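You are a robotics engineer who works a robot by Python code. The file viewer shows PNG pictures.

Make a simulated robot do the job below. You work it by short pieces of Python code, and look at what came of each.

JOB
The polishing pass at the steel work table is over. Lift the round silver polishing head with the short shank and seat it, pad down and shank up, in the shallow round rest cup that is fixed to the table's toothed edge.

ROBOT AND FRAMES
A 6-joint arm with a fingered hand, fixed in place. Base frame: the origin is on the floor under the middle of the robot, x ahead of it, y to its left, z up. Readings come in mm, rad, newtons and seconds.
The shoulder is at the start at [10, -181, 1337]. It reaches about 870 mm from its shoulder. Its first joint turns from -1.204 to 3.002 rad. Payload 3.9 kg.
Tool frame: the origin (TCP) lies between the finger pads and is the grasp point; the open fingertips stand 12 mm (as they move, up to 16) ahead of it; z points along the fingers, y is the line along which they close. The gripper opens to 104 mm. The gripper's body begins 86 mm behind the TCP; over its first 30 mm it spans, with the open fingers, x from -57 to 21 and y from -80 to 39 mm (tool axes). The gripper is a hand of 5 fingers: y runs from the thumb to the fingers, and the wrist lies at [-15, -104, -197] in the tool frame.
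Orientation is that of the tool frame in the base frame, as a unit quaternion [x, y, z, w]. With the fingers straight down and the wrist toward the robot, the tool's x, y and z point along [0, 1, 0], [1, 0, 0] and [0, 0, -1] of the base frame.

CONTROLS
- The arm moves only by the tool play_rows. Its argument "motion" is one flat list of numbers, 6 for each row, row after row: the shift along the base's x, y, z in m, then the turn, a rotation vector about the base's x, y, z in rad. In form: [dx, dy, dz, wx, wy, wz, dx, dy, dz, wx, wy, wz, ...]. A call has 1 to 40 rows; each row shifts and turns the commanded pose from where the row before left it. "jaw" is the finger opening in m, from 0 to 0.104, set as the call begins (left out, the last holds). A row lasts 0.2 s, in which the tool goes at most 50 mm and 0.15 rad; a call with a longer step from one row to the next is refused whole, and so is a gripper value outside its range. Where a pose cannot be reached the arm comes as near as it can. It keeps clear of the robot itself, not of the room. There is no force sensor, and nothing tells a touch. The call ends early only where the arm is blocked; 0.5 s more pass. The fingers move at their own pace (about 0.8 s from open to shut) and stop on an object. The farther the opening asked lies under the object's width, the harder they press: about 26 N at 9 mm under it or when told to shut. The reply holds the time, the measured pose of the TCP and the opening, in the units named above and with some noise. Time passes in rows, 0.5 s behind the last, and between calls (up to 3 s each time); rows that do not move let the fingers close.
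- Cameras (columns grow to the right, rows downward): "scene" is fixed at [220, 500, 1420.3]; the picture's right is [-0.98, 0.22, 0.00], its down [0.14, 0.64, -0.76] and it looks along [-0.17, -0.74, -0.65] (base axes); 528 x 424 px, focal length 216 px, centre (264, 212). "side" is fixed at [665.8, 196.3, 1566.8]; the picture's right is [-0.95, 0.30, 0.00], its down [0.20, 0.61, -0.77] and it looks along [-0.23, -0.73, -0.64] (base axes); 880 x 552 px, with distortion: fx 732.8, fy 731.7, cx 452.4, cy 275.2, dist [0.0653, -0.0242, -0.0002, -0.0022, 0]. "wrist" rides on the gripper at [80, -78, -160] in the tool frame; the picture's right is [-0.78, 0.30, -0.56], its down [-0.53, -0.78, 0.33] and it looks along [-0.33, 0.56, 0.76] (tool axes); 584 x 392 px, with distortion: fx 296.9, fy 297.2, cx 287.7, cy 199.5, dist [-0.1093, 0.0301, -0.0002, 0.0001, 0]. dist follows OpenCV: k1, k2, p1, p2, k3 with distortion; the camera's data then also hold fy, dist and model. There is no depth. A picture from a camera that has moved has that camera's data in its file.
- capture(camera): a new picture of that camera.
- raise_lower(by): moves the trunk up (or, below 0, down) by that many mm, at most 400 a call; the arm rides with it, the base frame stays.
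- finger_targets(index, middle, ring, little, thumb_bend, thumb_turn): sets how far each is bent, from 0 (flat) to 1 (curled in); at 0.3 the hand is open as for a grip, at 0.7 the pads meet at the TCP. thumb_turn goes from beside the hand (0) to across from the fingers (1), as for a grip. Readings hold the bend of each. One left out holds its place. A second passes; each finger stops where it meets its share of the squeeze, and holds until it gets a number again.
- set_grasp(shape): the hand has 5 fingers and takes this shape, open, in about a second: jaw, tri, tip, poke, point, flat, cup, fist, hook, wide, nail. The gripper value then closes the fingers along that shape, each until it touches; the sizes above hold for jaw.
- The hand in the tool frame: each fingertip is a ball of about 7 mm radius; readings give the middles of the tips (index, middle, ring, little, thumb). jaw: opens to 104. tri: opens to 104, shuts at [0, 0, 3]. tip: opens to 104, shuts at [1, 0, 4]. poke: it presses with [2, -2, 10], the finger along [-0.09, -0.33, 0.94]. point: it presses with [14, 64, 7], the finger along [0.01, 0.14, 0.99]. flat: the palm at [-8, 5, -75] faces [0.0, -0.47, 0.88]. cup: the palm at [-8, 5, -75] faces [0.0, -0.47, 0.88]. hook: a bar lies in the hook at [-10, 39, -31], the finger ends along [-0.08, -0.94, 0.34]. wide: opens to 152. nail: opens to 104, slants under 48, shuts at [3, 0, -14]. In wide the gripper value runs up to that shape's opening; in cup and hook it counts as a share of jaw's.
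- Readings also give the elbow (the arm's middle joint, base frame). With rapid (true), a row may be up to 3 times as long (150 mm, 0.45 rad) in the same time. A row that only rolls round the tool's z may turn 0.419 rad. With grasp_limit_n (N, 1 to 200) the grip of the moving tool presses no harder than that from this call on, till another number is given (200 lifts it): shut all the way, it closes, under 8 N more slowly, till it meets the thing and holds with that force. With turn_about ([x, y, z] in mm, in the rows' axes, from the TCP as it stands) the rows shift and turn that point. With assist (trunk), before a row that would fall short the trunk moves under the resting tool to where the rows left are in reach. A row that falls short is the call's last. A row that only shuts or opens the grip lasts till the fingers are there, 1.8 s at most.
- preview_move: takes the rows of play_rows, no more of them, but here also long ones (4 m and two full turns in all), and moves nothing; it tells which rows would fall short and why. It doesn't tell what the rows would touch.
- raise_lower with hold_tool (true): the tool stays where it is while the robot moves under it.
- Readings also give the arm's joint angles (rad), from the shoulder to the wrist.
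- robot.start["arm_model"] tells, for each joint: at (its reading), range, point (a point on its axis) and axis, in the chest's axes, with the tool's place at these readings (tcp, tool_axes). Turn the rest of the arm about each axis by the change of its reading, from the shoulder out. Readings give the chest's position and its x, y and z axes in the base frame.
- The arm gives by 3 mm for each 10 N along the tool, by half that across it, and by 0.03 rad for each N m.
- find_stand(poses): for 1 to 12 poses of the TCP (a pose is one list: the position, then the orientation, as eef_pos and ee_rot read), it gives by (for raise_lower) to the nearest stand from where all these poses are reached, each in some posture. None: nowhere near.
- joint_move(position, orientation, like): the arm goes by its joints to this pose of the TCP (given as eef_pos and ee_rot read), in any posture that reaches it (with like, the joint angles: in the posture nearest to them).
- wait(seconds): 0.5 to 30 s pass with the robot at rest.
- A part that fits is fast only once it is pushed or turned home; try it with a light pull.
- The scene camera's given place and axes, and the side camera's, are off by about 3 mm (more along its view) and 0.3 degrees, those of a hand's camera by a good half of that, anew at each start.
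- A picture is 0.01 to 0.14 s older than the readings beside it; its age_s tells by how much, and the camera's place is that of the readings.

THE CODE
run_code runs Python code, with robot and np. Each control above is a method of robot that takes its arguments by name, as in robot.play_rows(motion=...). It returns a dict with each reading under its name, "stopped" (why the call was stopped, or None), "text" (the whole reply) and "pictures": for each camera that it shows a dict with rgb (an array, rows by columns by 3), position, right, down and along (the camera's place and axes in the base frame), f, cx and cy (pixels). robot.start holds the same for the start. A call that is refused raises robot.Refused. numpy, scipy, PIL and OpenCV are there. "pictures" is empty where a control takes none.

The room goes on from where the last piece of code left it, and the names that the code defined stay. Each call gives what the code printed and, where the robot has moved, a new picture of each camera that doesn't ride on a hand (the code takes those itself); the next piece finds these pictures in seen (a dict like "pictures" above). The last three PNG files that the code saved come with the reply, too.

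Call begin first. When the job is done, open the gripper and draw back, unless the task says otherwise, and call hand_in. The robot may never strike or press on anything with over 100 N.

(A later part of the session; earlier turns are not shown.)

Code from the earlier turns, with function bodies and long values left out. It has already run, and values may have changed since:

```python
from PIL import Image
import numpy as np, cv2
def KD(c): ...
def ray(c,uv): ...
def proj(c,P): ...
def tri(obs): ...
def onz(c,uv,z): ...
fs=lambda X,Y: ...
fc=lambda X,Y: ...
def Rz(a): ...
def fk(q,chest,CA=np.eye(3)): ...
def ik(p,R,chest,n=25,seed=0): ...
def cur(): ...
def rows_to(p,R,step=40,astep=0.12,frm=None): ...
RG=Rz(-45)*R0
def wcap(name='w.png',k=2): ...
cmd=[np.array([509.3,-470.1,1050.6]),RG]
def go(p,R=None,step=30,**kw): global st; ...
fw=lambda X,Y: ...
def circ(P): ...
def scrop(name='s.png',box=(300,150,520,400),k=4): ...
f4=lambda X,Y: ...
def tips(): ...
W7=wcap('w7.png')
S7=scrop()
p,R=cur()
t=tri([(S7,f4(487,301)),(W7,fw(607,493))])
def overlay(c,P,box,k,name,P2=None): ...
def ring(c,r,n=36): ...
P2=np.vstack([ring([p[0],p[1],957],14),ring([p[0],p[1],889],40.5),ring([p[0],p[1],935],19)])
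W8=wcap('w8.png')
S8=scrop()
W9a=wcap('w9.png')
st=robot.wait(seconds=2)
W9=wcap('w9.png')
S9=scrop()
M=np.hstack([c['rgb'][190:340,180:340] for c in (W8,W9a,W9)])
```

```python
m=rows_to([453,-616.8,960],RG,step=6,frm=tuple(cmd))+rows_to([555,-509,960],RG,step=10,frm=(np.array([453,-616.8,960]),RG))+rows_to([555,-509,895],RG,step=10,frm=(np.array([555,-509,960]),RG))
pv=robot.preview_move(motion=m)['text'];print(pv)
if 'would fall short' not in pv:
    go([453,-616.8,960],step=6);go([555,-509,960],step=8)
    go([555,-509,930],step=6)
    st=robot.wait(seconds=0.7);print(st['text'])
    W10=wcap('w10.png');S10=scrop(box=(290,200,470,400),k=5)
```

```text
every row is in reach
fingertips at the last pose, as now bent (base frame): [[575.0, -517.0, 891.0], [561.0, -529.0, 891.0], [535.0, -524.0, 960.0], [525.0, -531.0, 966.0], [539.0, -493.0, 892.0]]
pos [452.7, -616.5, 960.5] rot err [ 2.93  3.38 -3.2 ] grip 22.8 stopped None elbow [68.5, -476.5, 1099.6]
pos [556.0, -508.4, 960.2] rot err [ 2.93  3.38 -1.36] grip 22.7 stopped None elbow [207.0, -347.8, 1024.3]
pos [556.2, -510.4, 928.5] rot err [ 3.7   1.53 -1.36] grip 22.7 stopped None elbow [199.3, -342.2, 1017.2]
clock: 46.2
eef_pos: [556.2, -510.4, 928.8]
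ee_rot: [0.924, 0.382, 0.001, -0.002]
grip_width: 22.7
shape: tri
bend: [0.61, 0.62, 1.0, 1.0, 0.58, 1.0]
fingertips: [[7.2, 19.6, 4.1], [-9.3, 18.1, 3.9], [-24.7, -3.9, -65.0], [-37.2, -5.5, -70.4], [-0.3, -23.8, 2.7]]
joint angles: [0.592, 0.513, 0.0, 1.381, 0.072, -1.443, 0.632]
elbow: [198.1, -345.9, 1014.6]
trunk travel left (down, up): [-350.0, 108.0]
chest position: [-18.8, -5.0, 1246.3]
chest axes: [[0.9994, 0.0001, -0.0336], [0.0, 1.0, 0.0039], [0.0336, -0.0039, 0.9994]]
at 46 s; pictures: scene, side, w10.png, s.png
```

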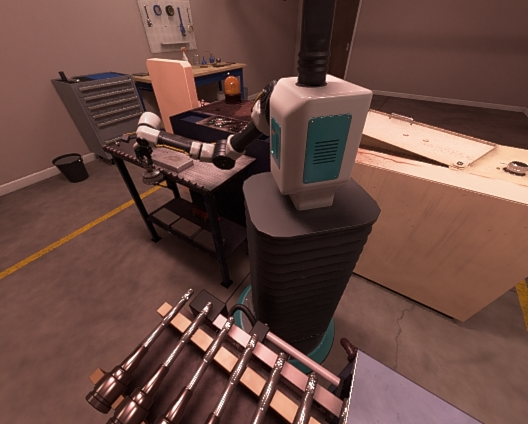

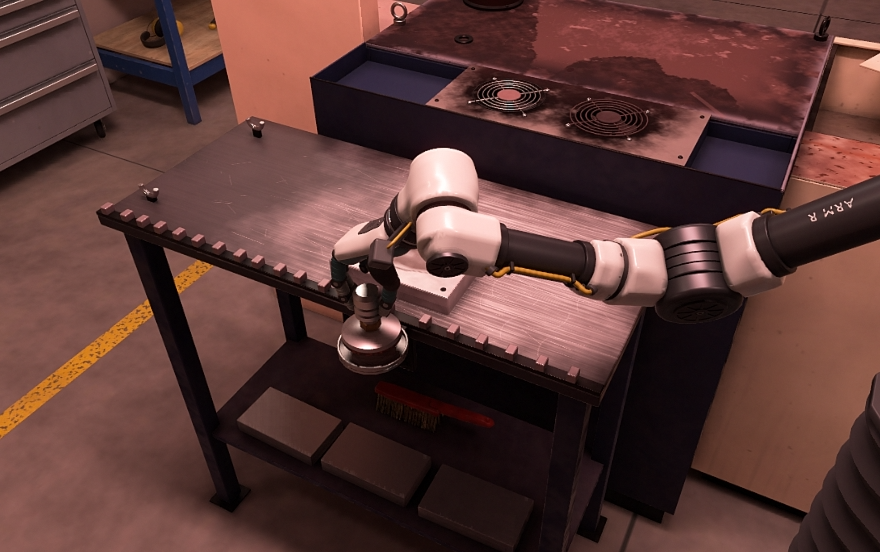

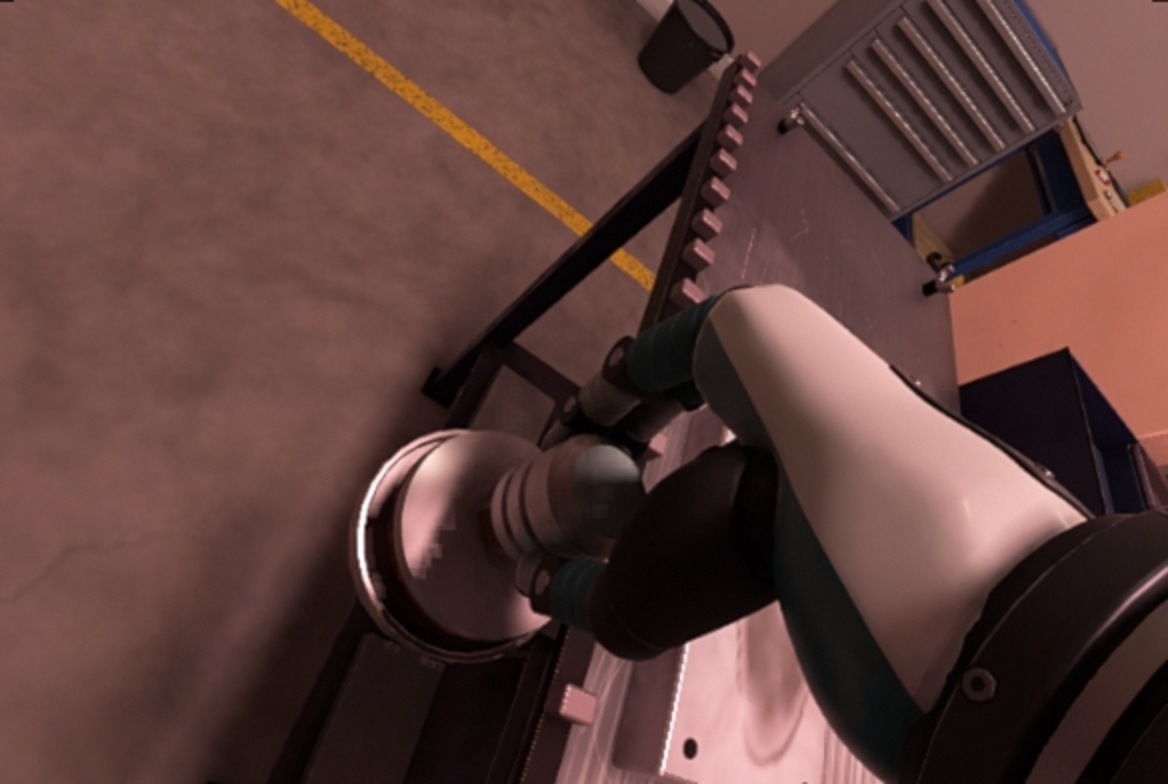

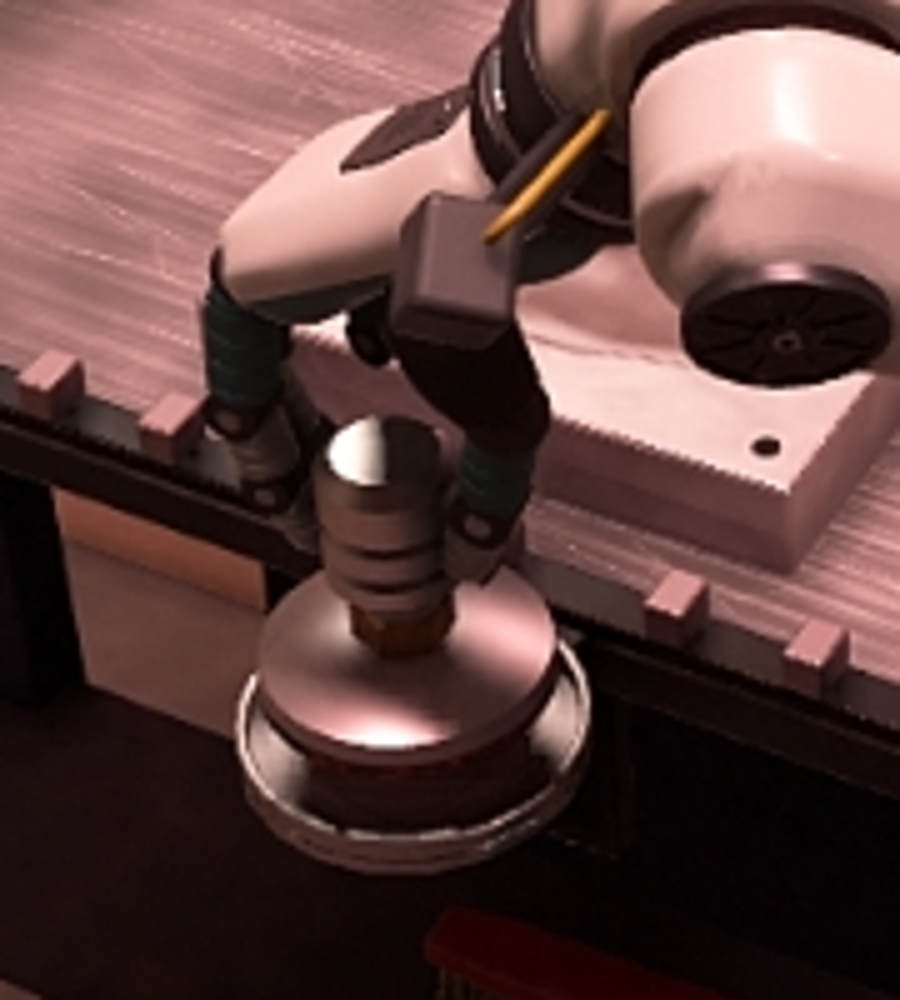

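```python
p,R=cur()
f5=lambda X,Y:(290+X/5-.5,200+Y/5-.5)
zd=p[2]-933.5+890.5
print('disc side ref',circ([onz(S8,f4(*q),890.5) for q in [(385,460),(601,450),(490,515),(420,500),(565,497),(560,402)]]))
print('disc side',circ([onz(S10,f5(*q),zd) for q in [(259,662),(557,645),(400,749),(300,722),(500,720),(525,588),(300,590)]]))
print('cup side',circ([onz(S10,f5(*q),858) for q in [(236,735),(592,705),(400,846),(290,818),(530,805)]]))
print('disc wrist',circ([onz(W10,fw(*q),zd) for q in [(402,530),(495,431),(500,640),(430,607),(425,462),(545,627)]]))
print('cup wrist',circ([onz(W10,fw(*q),858) for q in [(350,545),(450,429),(470,663),(385,632),(385,462)]]))
cc=np.array([555.5,-510,858])
overlay(W10,ring(cc,48.5),(160,195,320,345),6,'o1.png',ring([p[0]-1,p[1],zd],40.5))
overlay(S10,ring([554.2,-509.3,858],48.3),(325,275,425,385),9,'o2.png',ring([p[0]-2.5,p[1],zd],40.5))
im=Image.fromarray(S9['rgb']).crop((330,310,420,385));im=np.array(im.resize((1080,900),Image.BICUBIC));Image.fromarray((255*(im/255.)**0.7).astype(np.uint8)).save('o3.png')
```

```text
disc side ref (array([ 452.02, -616.54]), np.float64(38.6), np.float64(0.93))
disc side (array([ 554.72, -506.08]), np.float64(38.3), np.float64(0.73))
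cup side (array([ 554.51, -508.36]), np.float64(47.9), np.float64(0.29))
disc wrist (array([ 554.53, -509.53]), np.float64(39.9), np.float64(0.1))
cup wrist (array([ 555.17, -507.58]), np.float64(48.5), np.float64(0.52))
at 46 s; pictures: o1.png, o2.png, o3.png
```

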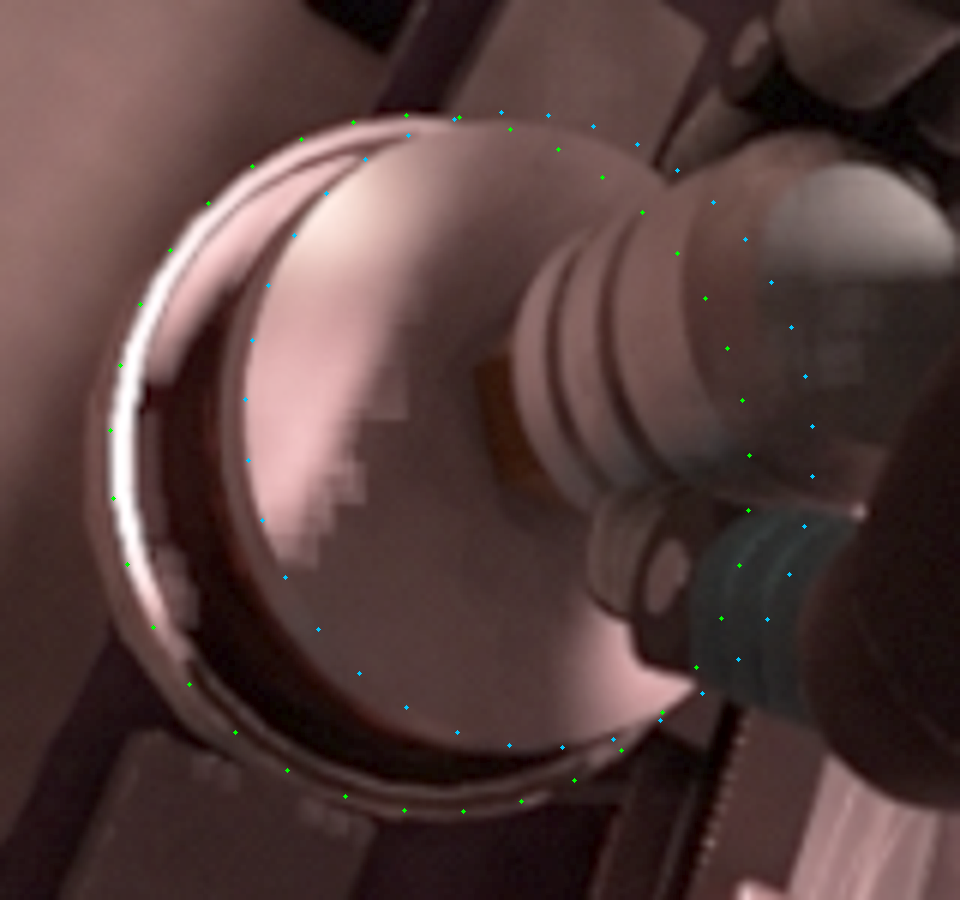

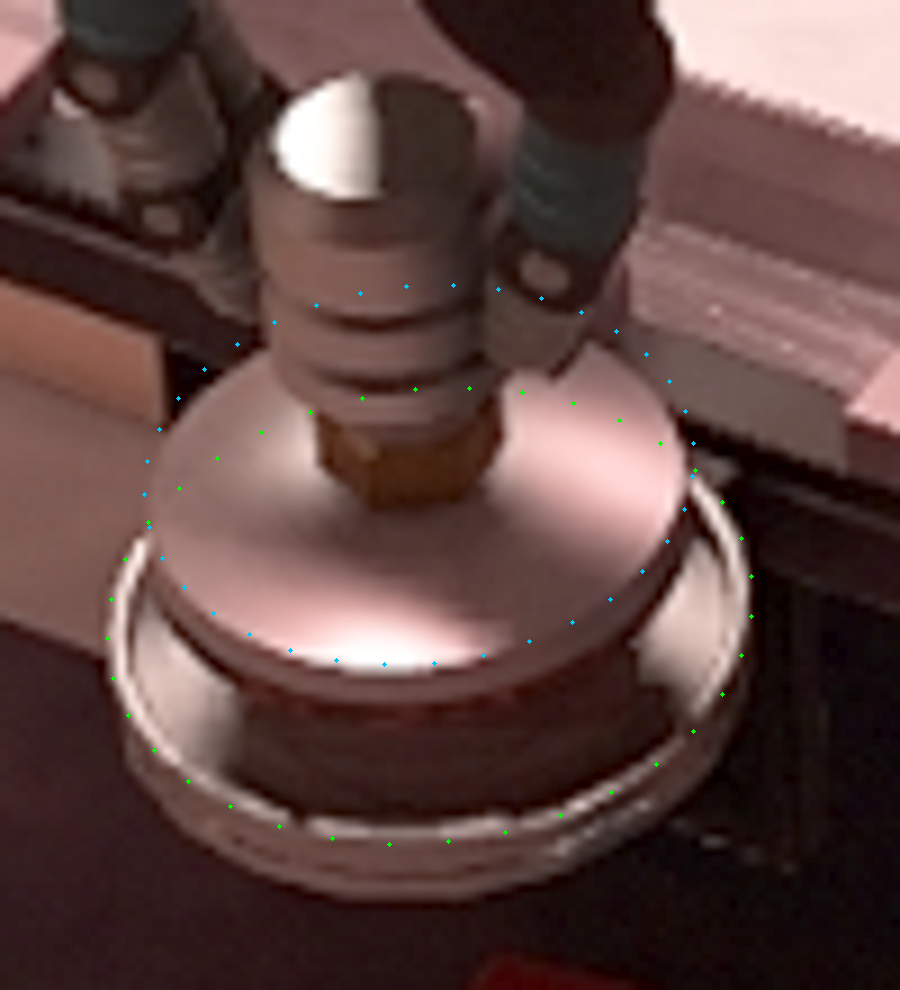

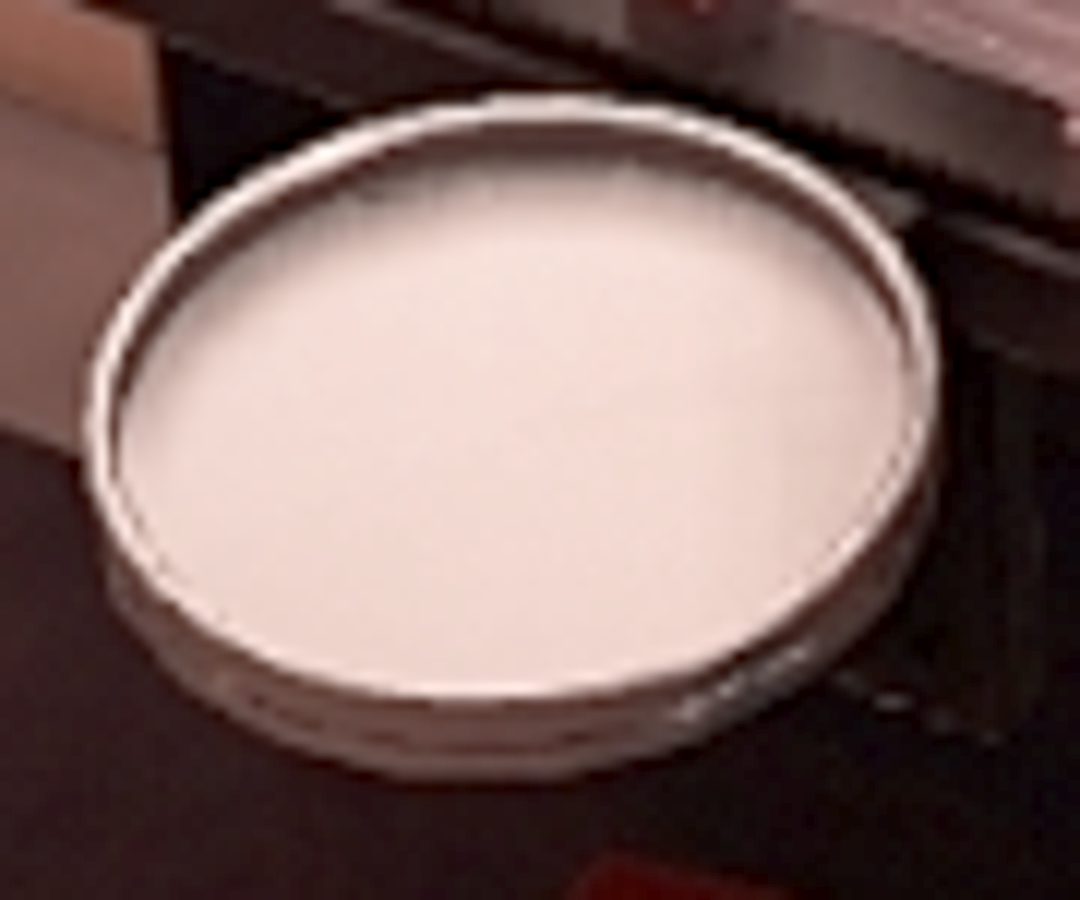

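```python
def pair():
    w=robot.capture(camera='wrist')['pictures']['wrist'];s=robot.capture(camera='side')['pictures']['side']
    a=np.array(Image.fromarray(w['rgb']).crop((170,195,320,345)).resize((600,600),Image.BICUBIC))
    b=np.array(Image.fromarray(s['rgb']).crop((325,285,425,385)).resize((600,600),Image.BICUBIC))
    return w,s,(255*(np.hstack([a,b])/255.)**0.7).astype(np.uint8)
go([555,-509,916],step=4);robot.wait(seconds=0.5);Wa,Sa,A=pair()
go([555,-509,910],step=2);robot.wait(seconds=0.5);Wb,Sb,B=pair()
Image.fromarray(np.vstack([A,B])).save('m.png')
```

```text
pos [557.3, -509.2, 916.5] rot err [ 4.46 -0.32 -3.2 ] grip 22.7 stopped None elbow [193.7, -342.8, 1013.9]
pos [556.2, -508.1, 909.6] rot err [ 1.85  0.77 -3.2 ] grip 22.5 stopped None elbow [193.4, -341.6, 1013.2]
at 49 s; pictures: scene, side, m.png
```

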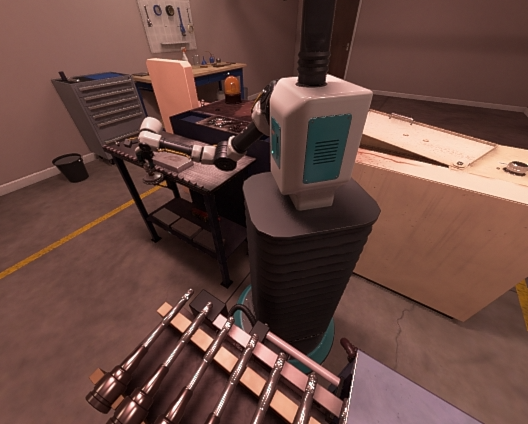

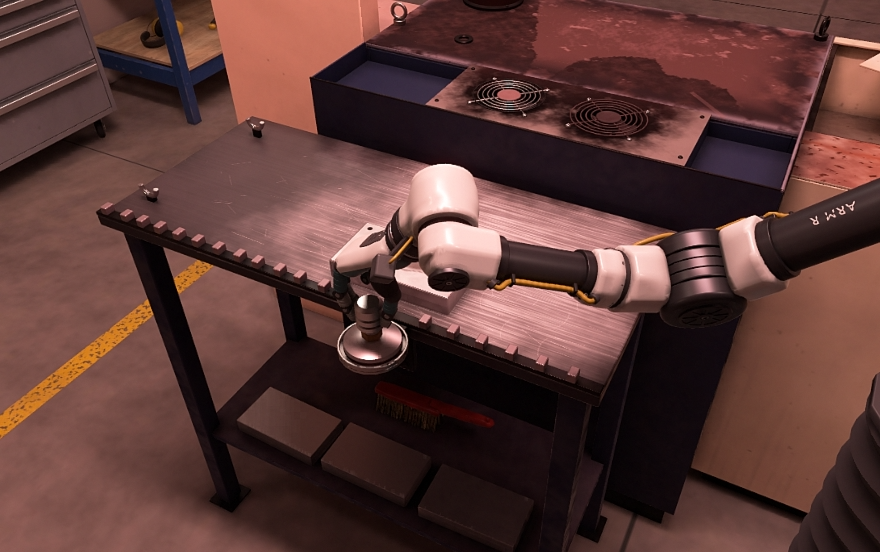

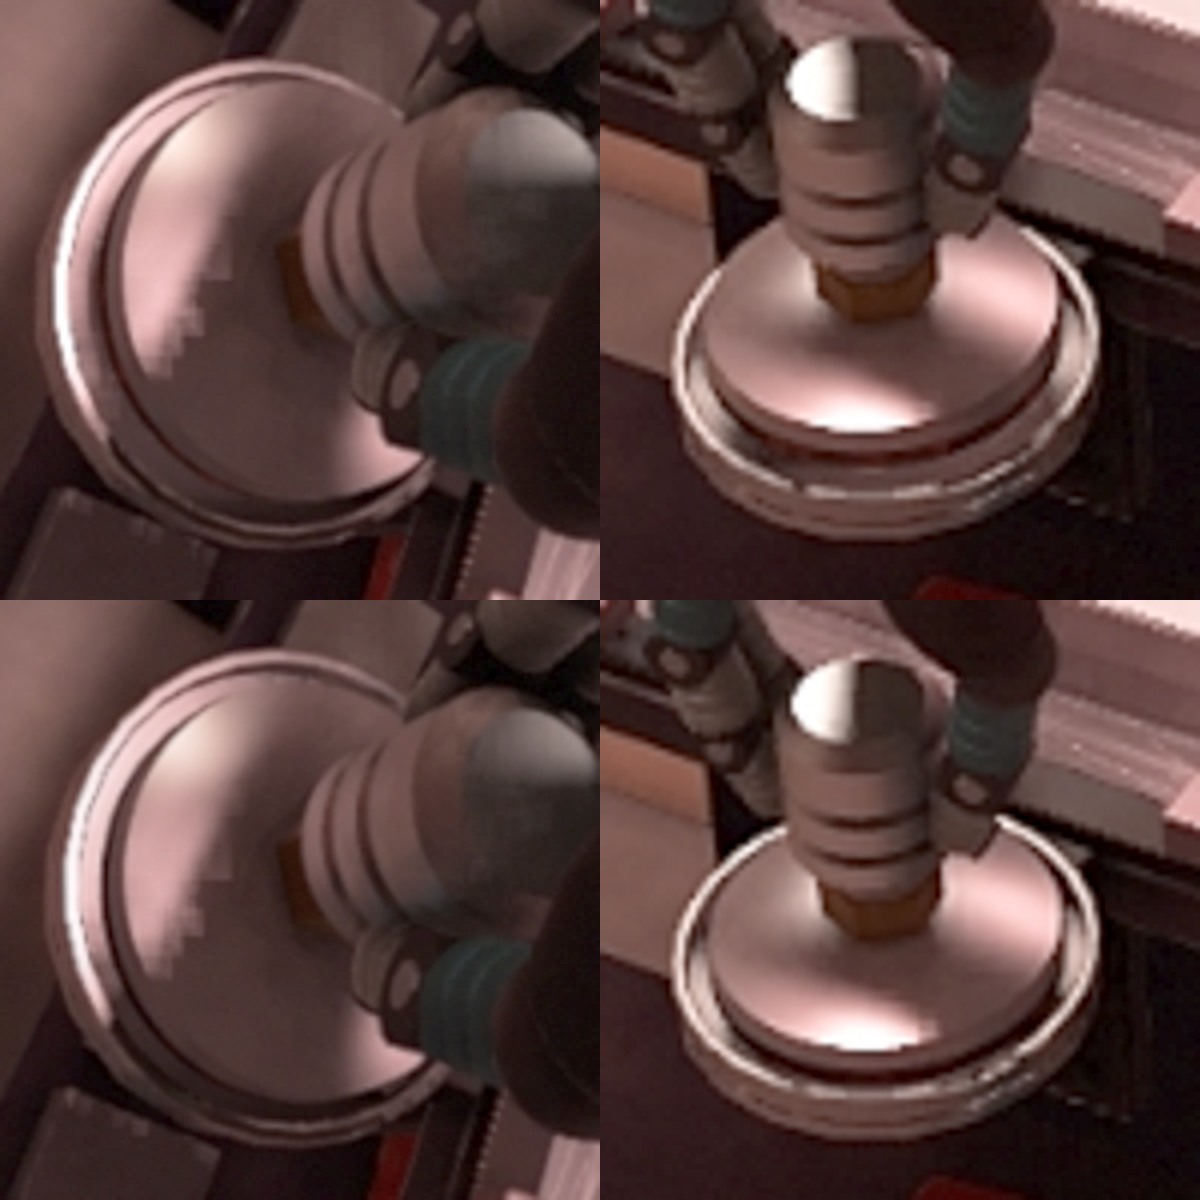

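```python
def shift(a,b,box):
    x0,y0,x1,y1=box;k=8
    g=lambda im:cv2.resize(cv2.cvtColor(im,cv2.COLOR_RGB2GRAY).astype(np.float32)[y0-8:y1+8,x0-8:x1+8],None,fx=k,fy=k,interpolation=cv2.INTER_CUBIC)
    T=g(a)[8*k:-8*k,8*k:-8*k];r=cv2.matchTemplate(g(b),T,cv2.TM_CCOEFF_NORMED);_,mx,_,l=cv2.minMaxLoc(r)
    return (l[0]/k-8,l[1]/k-8,round(mx,2))
print('a->b',shift(Sa['rgb'],Sb['rgb'],(358,300,380,338)))
ims=[];last=0
for z in [908,906,904,902]:
    go([555,-509.3,z],step=2);st=robot.wait(seconds=0.5);w_,s_,A=pair();ims.append(A)
    sh=shift(Sb['rgb'],s_['rgb'],(358,304,380,342))
    print(z,st['eef_pos'],'side',sh,'wrist',shift(Wb['rgb'],w_['rgb'],(240,230,280,272)),st['fingertips'][0],st['fingertips'][4])
Image.fromarray(np.vstack([ims[1],ims[3]])).save('m.png')
```

```text
a->b (0.5, 3.375, 0.98)
pos [556.4, -508.5, 909.5] rot err [ 1.53 -3.7  -1.36] grip 22.5 stopped None elbow [193.4, -341.6, 1013.2]
908 [556.5, -508.4, 909.4] side (-0.25, 0.125, 0.99) wrist (-0.25, 0.5, 0.99) [7.2, 19.6, 4.1] [0.1, -22.4, 3.1]
pos [557.8, -509.4, 910.0] rot err [-0.32 -4.46 -1.36] grip 22.5 stopped None elbow [193.4, -341.6, 1013.2]
906 [557.8, -509.6, 910.0] side (-0.5, 0.375, 0.97) wrist (-0.375, 0.75, 0.98) [8.1, 18.3, 4.6] [0.1, -22.4, 3.1]
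pos [558.0, -509.6, 909.7] rot err [-2.16 -5.22 -3.97] grip 22.5 stopped None elbow [190.8, -339.5, 1012.5]
904 [557.7, -509.9, 909.5] side (-0.625, 0.375, 0.97) wrist (-0.5, 0.25, 0.98) [9.9, 17.7, 3.9] [0.1, -22.4, 3.1]
pos [555.6, -510.6, 908.2] rot err [-0.32 -4.46 -5.82] grip 22.5 stopped None elbow [192.6, -338.8, 1013.1]
902 [555.5, -510.7, 908.1] side (-0.625, 0.375, 0.97) wrist (-0.5, 0.375, 0.98) [9.9, 17.7, 3.9] [0.1, -22.4, 3.1]
at 53 s; pictures: scene, side, m.png
```

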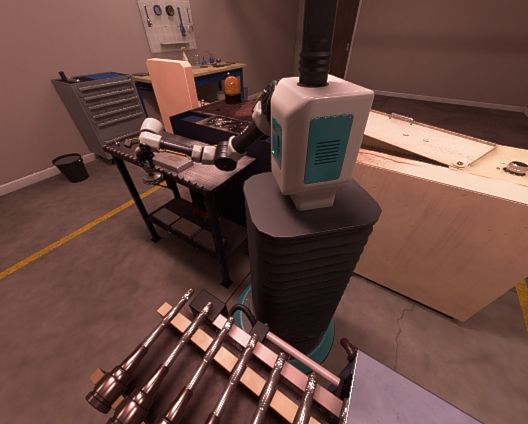

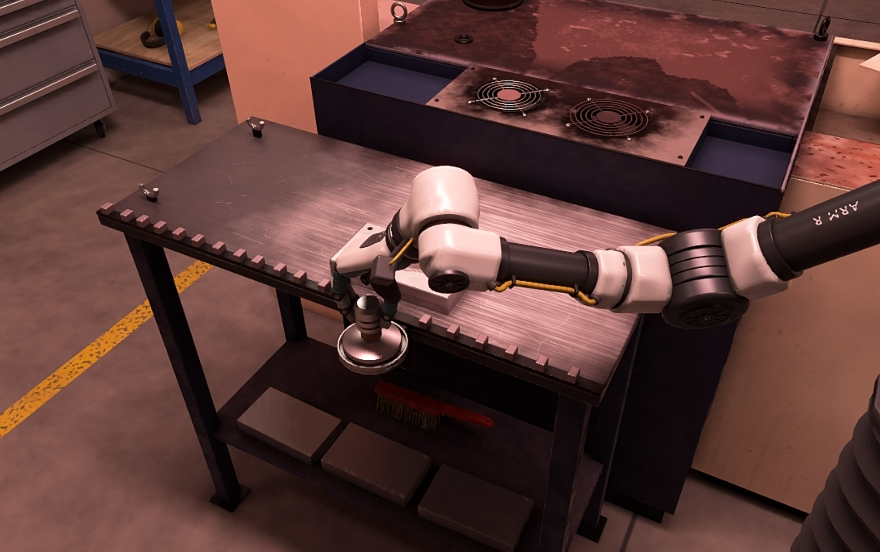

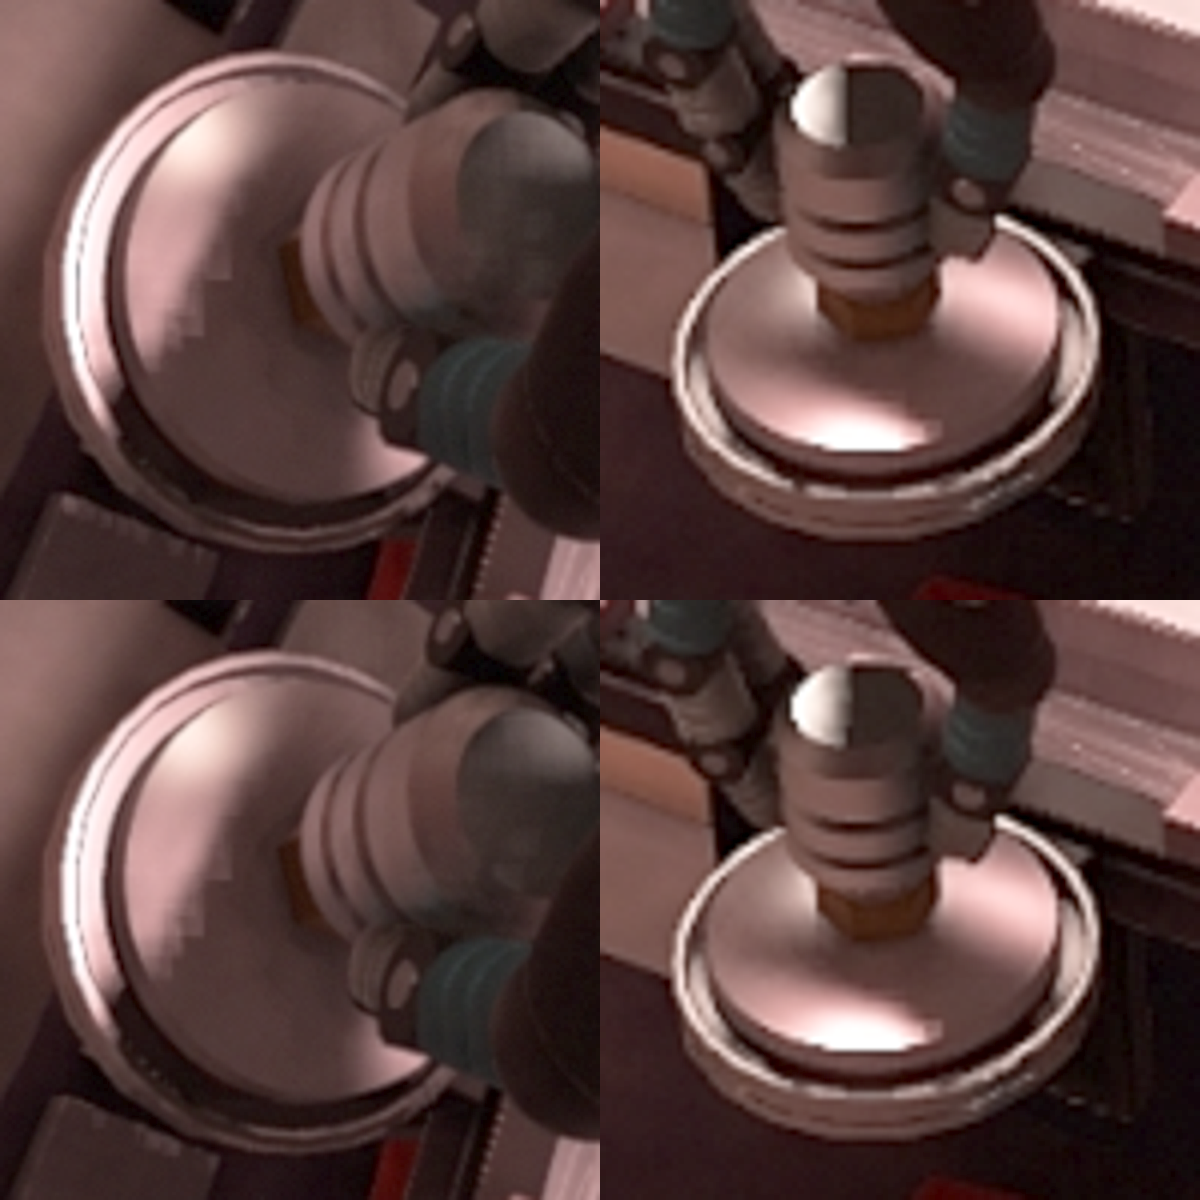

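```python
go([555.3,-509.3,908.5],step=3)
for j in [0.03,0.042,0.06,0.08]:
    st=robot.play_rows(motion=[0]*12,jaw=j);print(st['eef_pos'],st['grip_width'])
w_,s_,A=pair();Image.fromarray(A).save('m.png')
print(shift(Sb['rgb'],s_['rgb'],(358,304,380,342)),st['fingertips'])
```

```text
pos [555.4, -510.8, 908.6] rot err [ 1.85  0.77 -5.82] grip 21.9 stopped None elbow [191.9, -339.4, 1013.3]
[555.3, -510.1, 908.2] 31.0
[555.6, -510.2, 908.3] 41.3
[555.5, -510.2, 908.1] 58.5
[555.5, -510.3, 908.2] 81.1
(-1.0, 0.0, 0.79) [[9.4, 47.3, 3.8], [-9.3, 46.3, 4.1], [-25.0, -6.2, -54.4], [-36.1, -8.4, -61.5], [-0.2, -47.6, 2.5]]
at 58 s; pictures: scene, side, m.png
```

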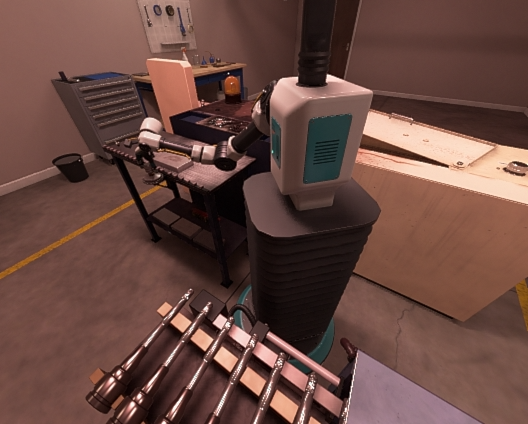

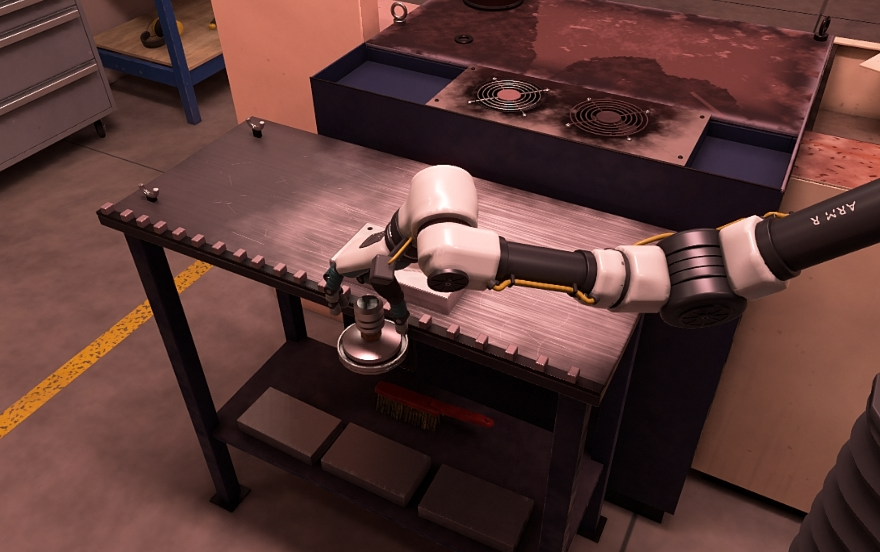

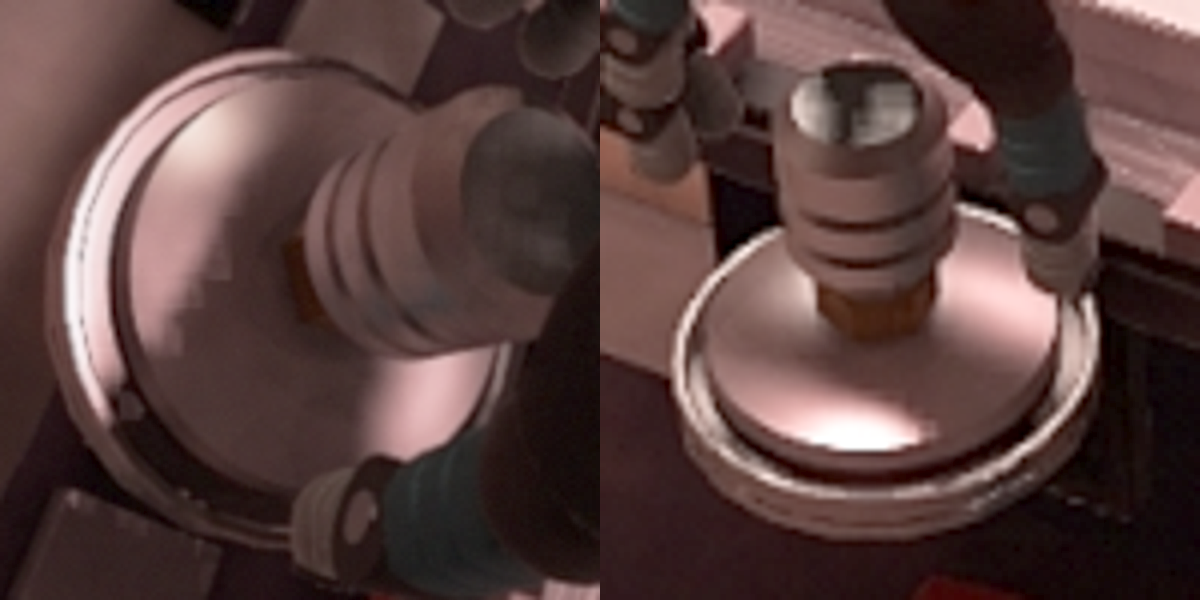

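```python
go([555.3,-509.3,1000],step=12)
robot.wait(seconds=0.5);W11=wcap('w11.png')
go([490,-590,1020],step=25);robot.wait(seconds=1)
W12=robot.capture(camera='wrist')['pictures']['wrist']
u=proj(W12,[555,-509,875])[0];print(u)
box=(max(0,int(u[0])-80),int(u[1])-80,max(0,int(u[0])-80)+160,int(u[1])+80)
im=np.array(Image.fromarray(W12['rgb']).crop(box).resize((960,960),Image.BICUBIC));Image.fromarray((255*(im/255.)**0.8).astype(np.uint8)).save('o1.png')
S12=scrop(box=(320,275,430,385),k=8)
```

```text
pos [556.3, -507.9, 999.0] rot err [ 3.7   1.53 -1.36] grip 81.1 stopped None elbow [218.0, -351.8, 1042.7]
pos [490.4, -589.7, 1019.6] rot err [ 2.61 -1.08 -1.36] grip 81.1 stopped None elbow [139.2, -438.7, 1078.7]
[105.43 240.24]
at 63 s; pictures: scene, side, w11.png, o1.png, s.png
```

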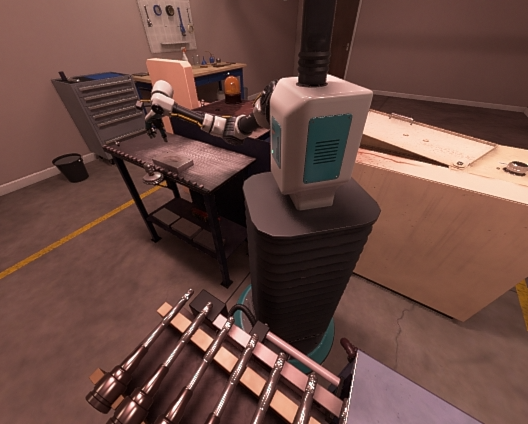

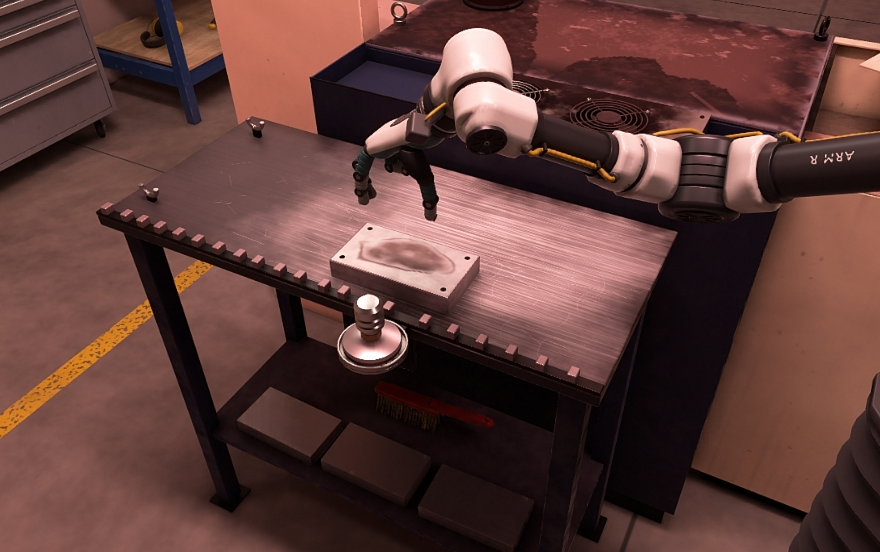

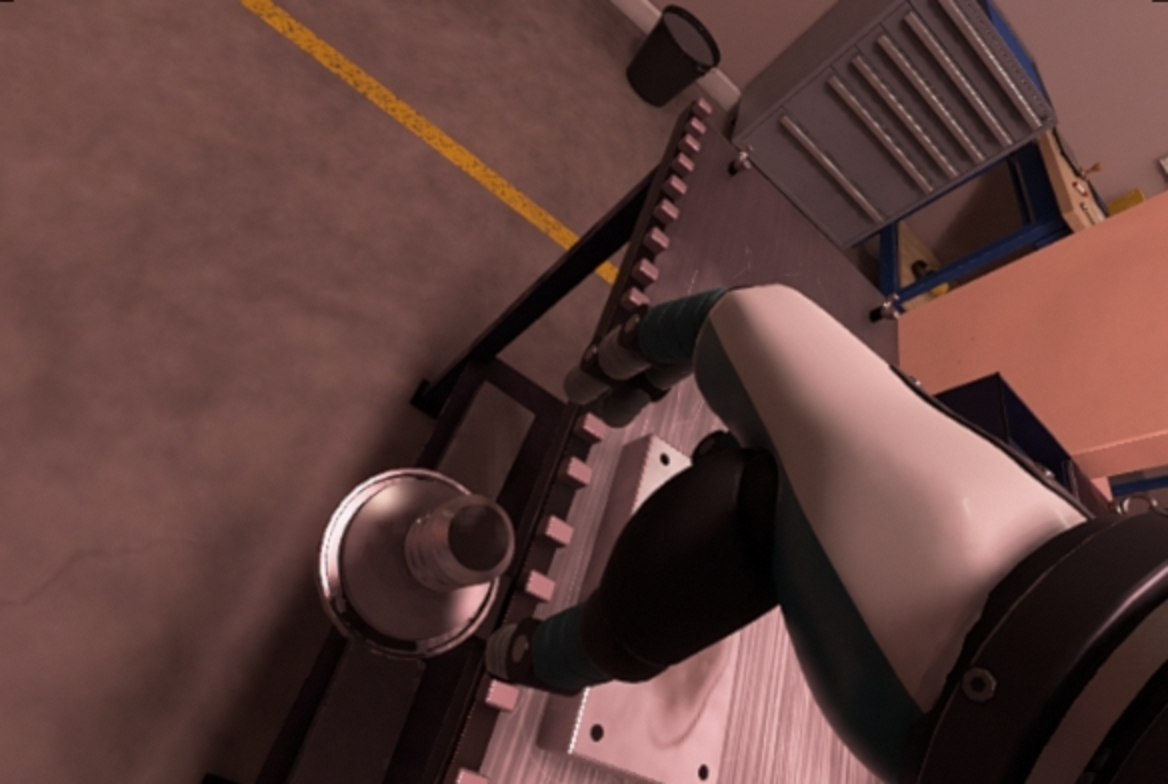

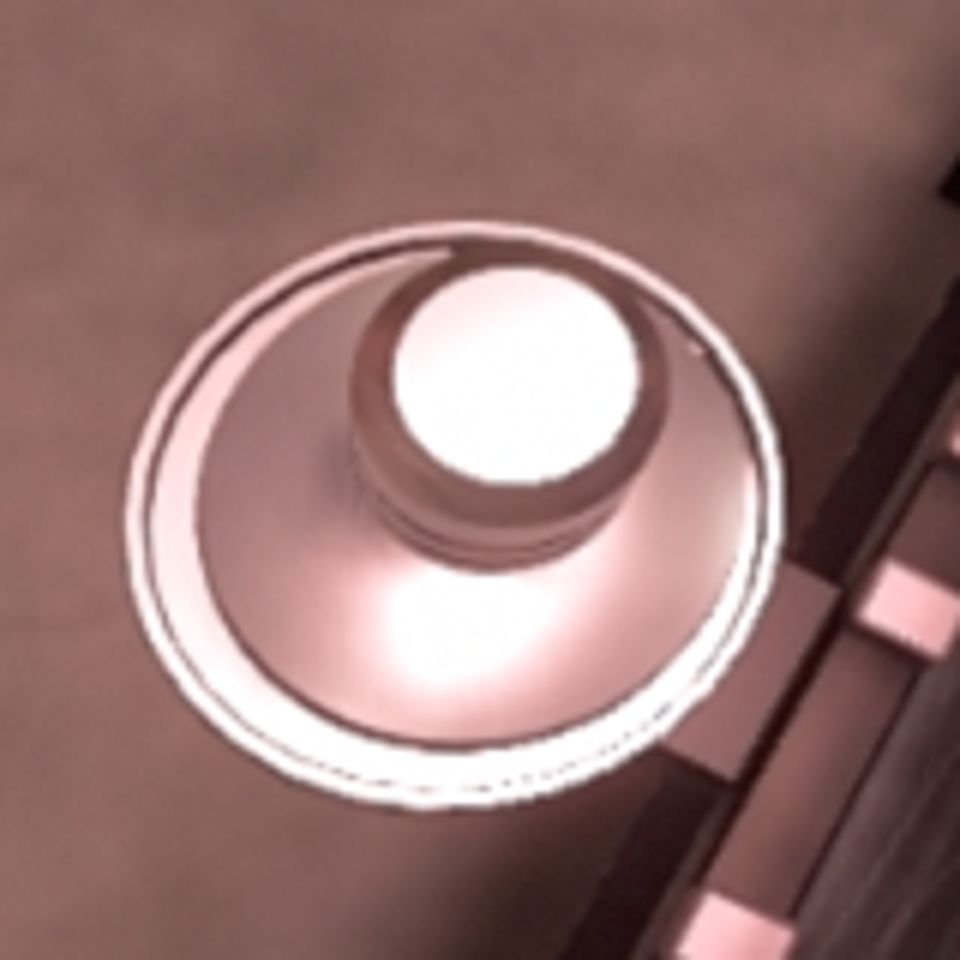

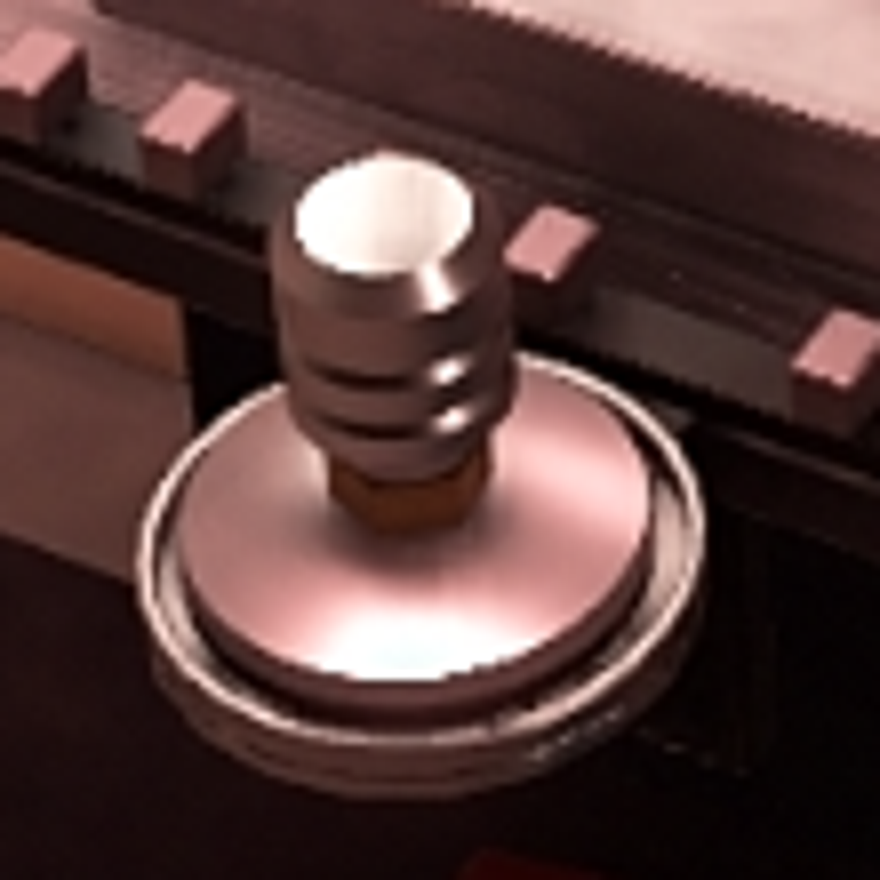

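```python
go([490,-570,1090],step=25,jaw=0.104)
st=robot.wait(seconds=5)
S13=scrop(box=(320,275,430,385),k=8)
print(shift(S12['rgb'],S13['rgb'],(345,296,400,365)))
print('top',tri([(S13,(320+385/8-.5,275+213/8-.5)),(W11,fw(479,536)),(W12,(box[0]+516/6-.5,box[1]+375/6-.5))]))
```

```text
pos [489.5, -570.1, 1089.0] rot err [ 1.85  0.77 -1.36] grip 101.1 stopped None elbow [169.7, -433.8, 1093.9]
(0.0, 0.0, 0.99)
top (array([ 556.16, -509.86,  932.65]), [1.1, 1.2, 0.1])
at 69 s; pictures: scene, side, s.png
```

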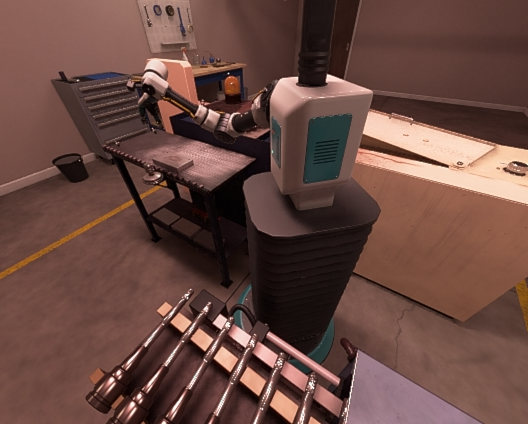

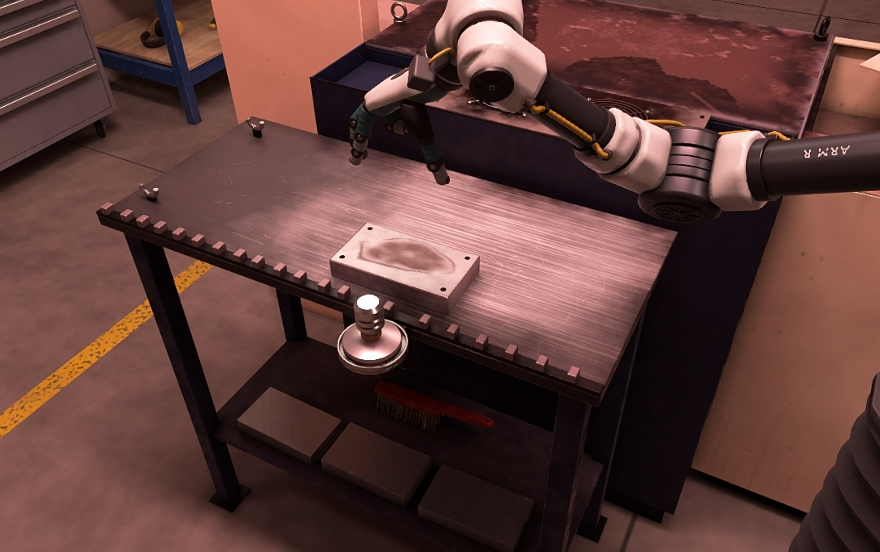

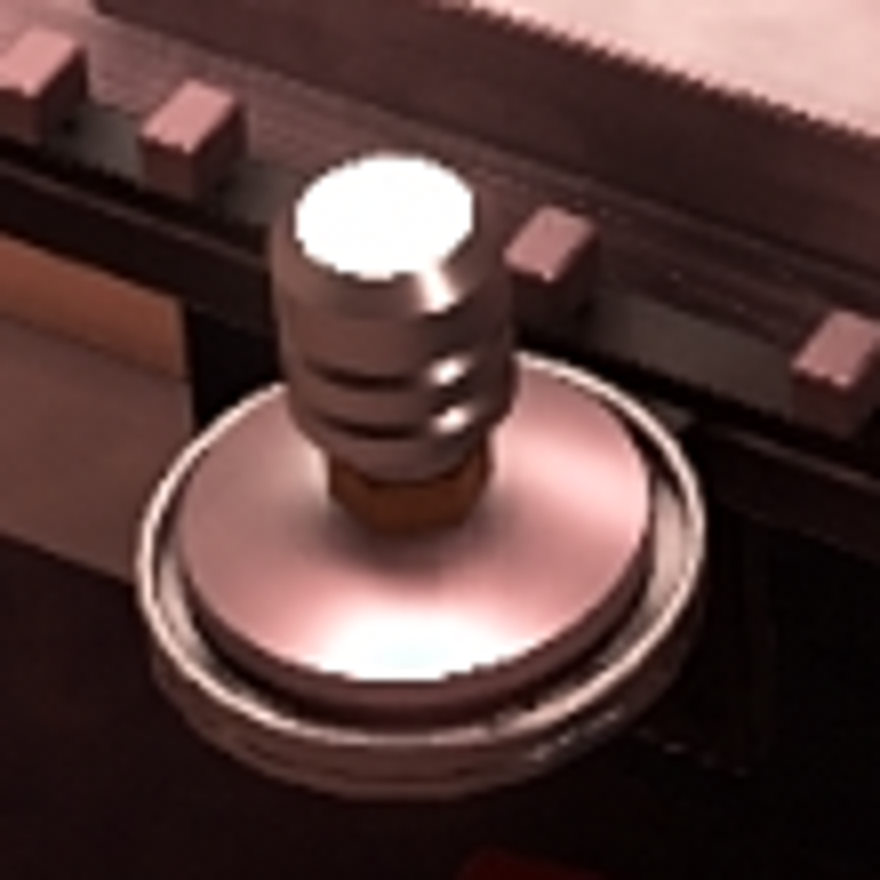

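Request:
hand_in()

```text
Handed in.
```

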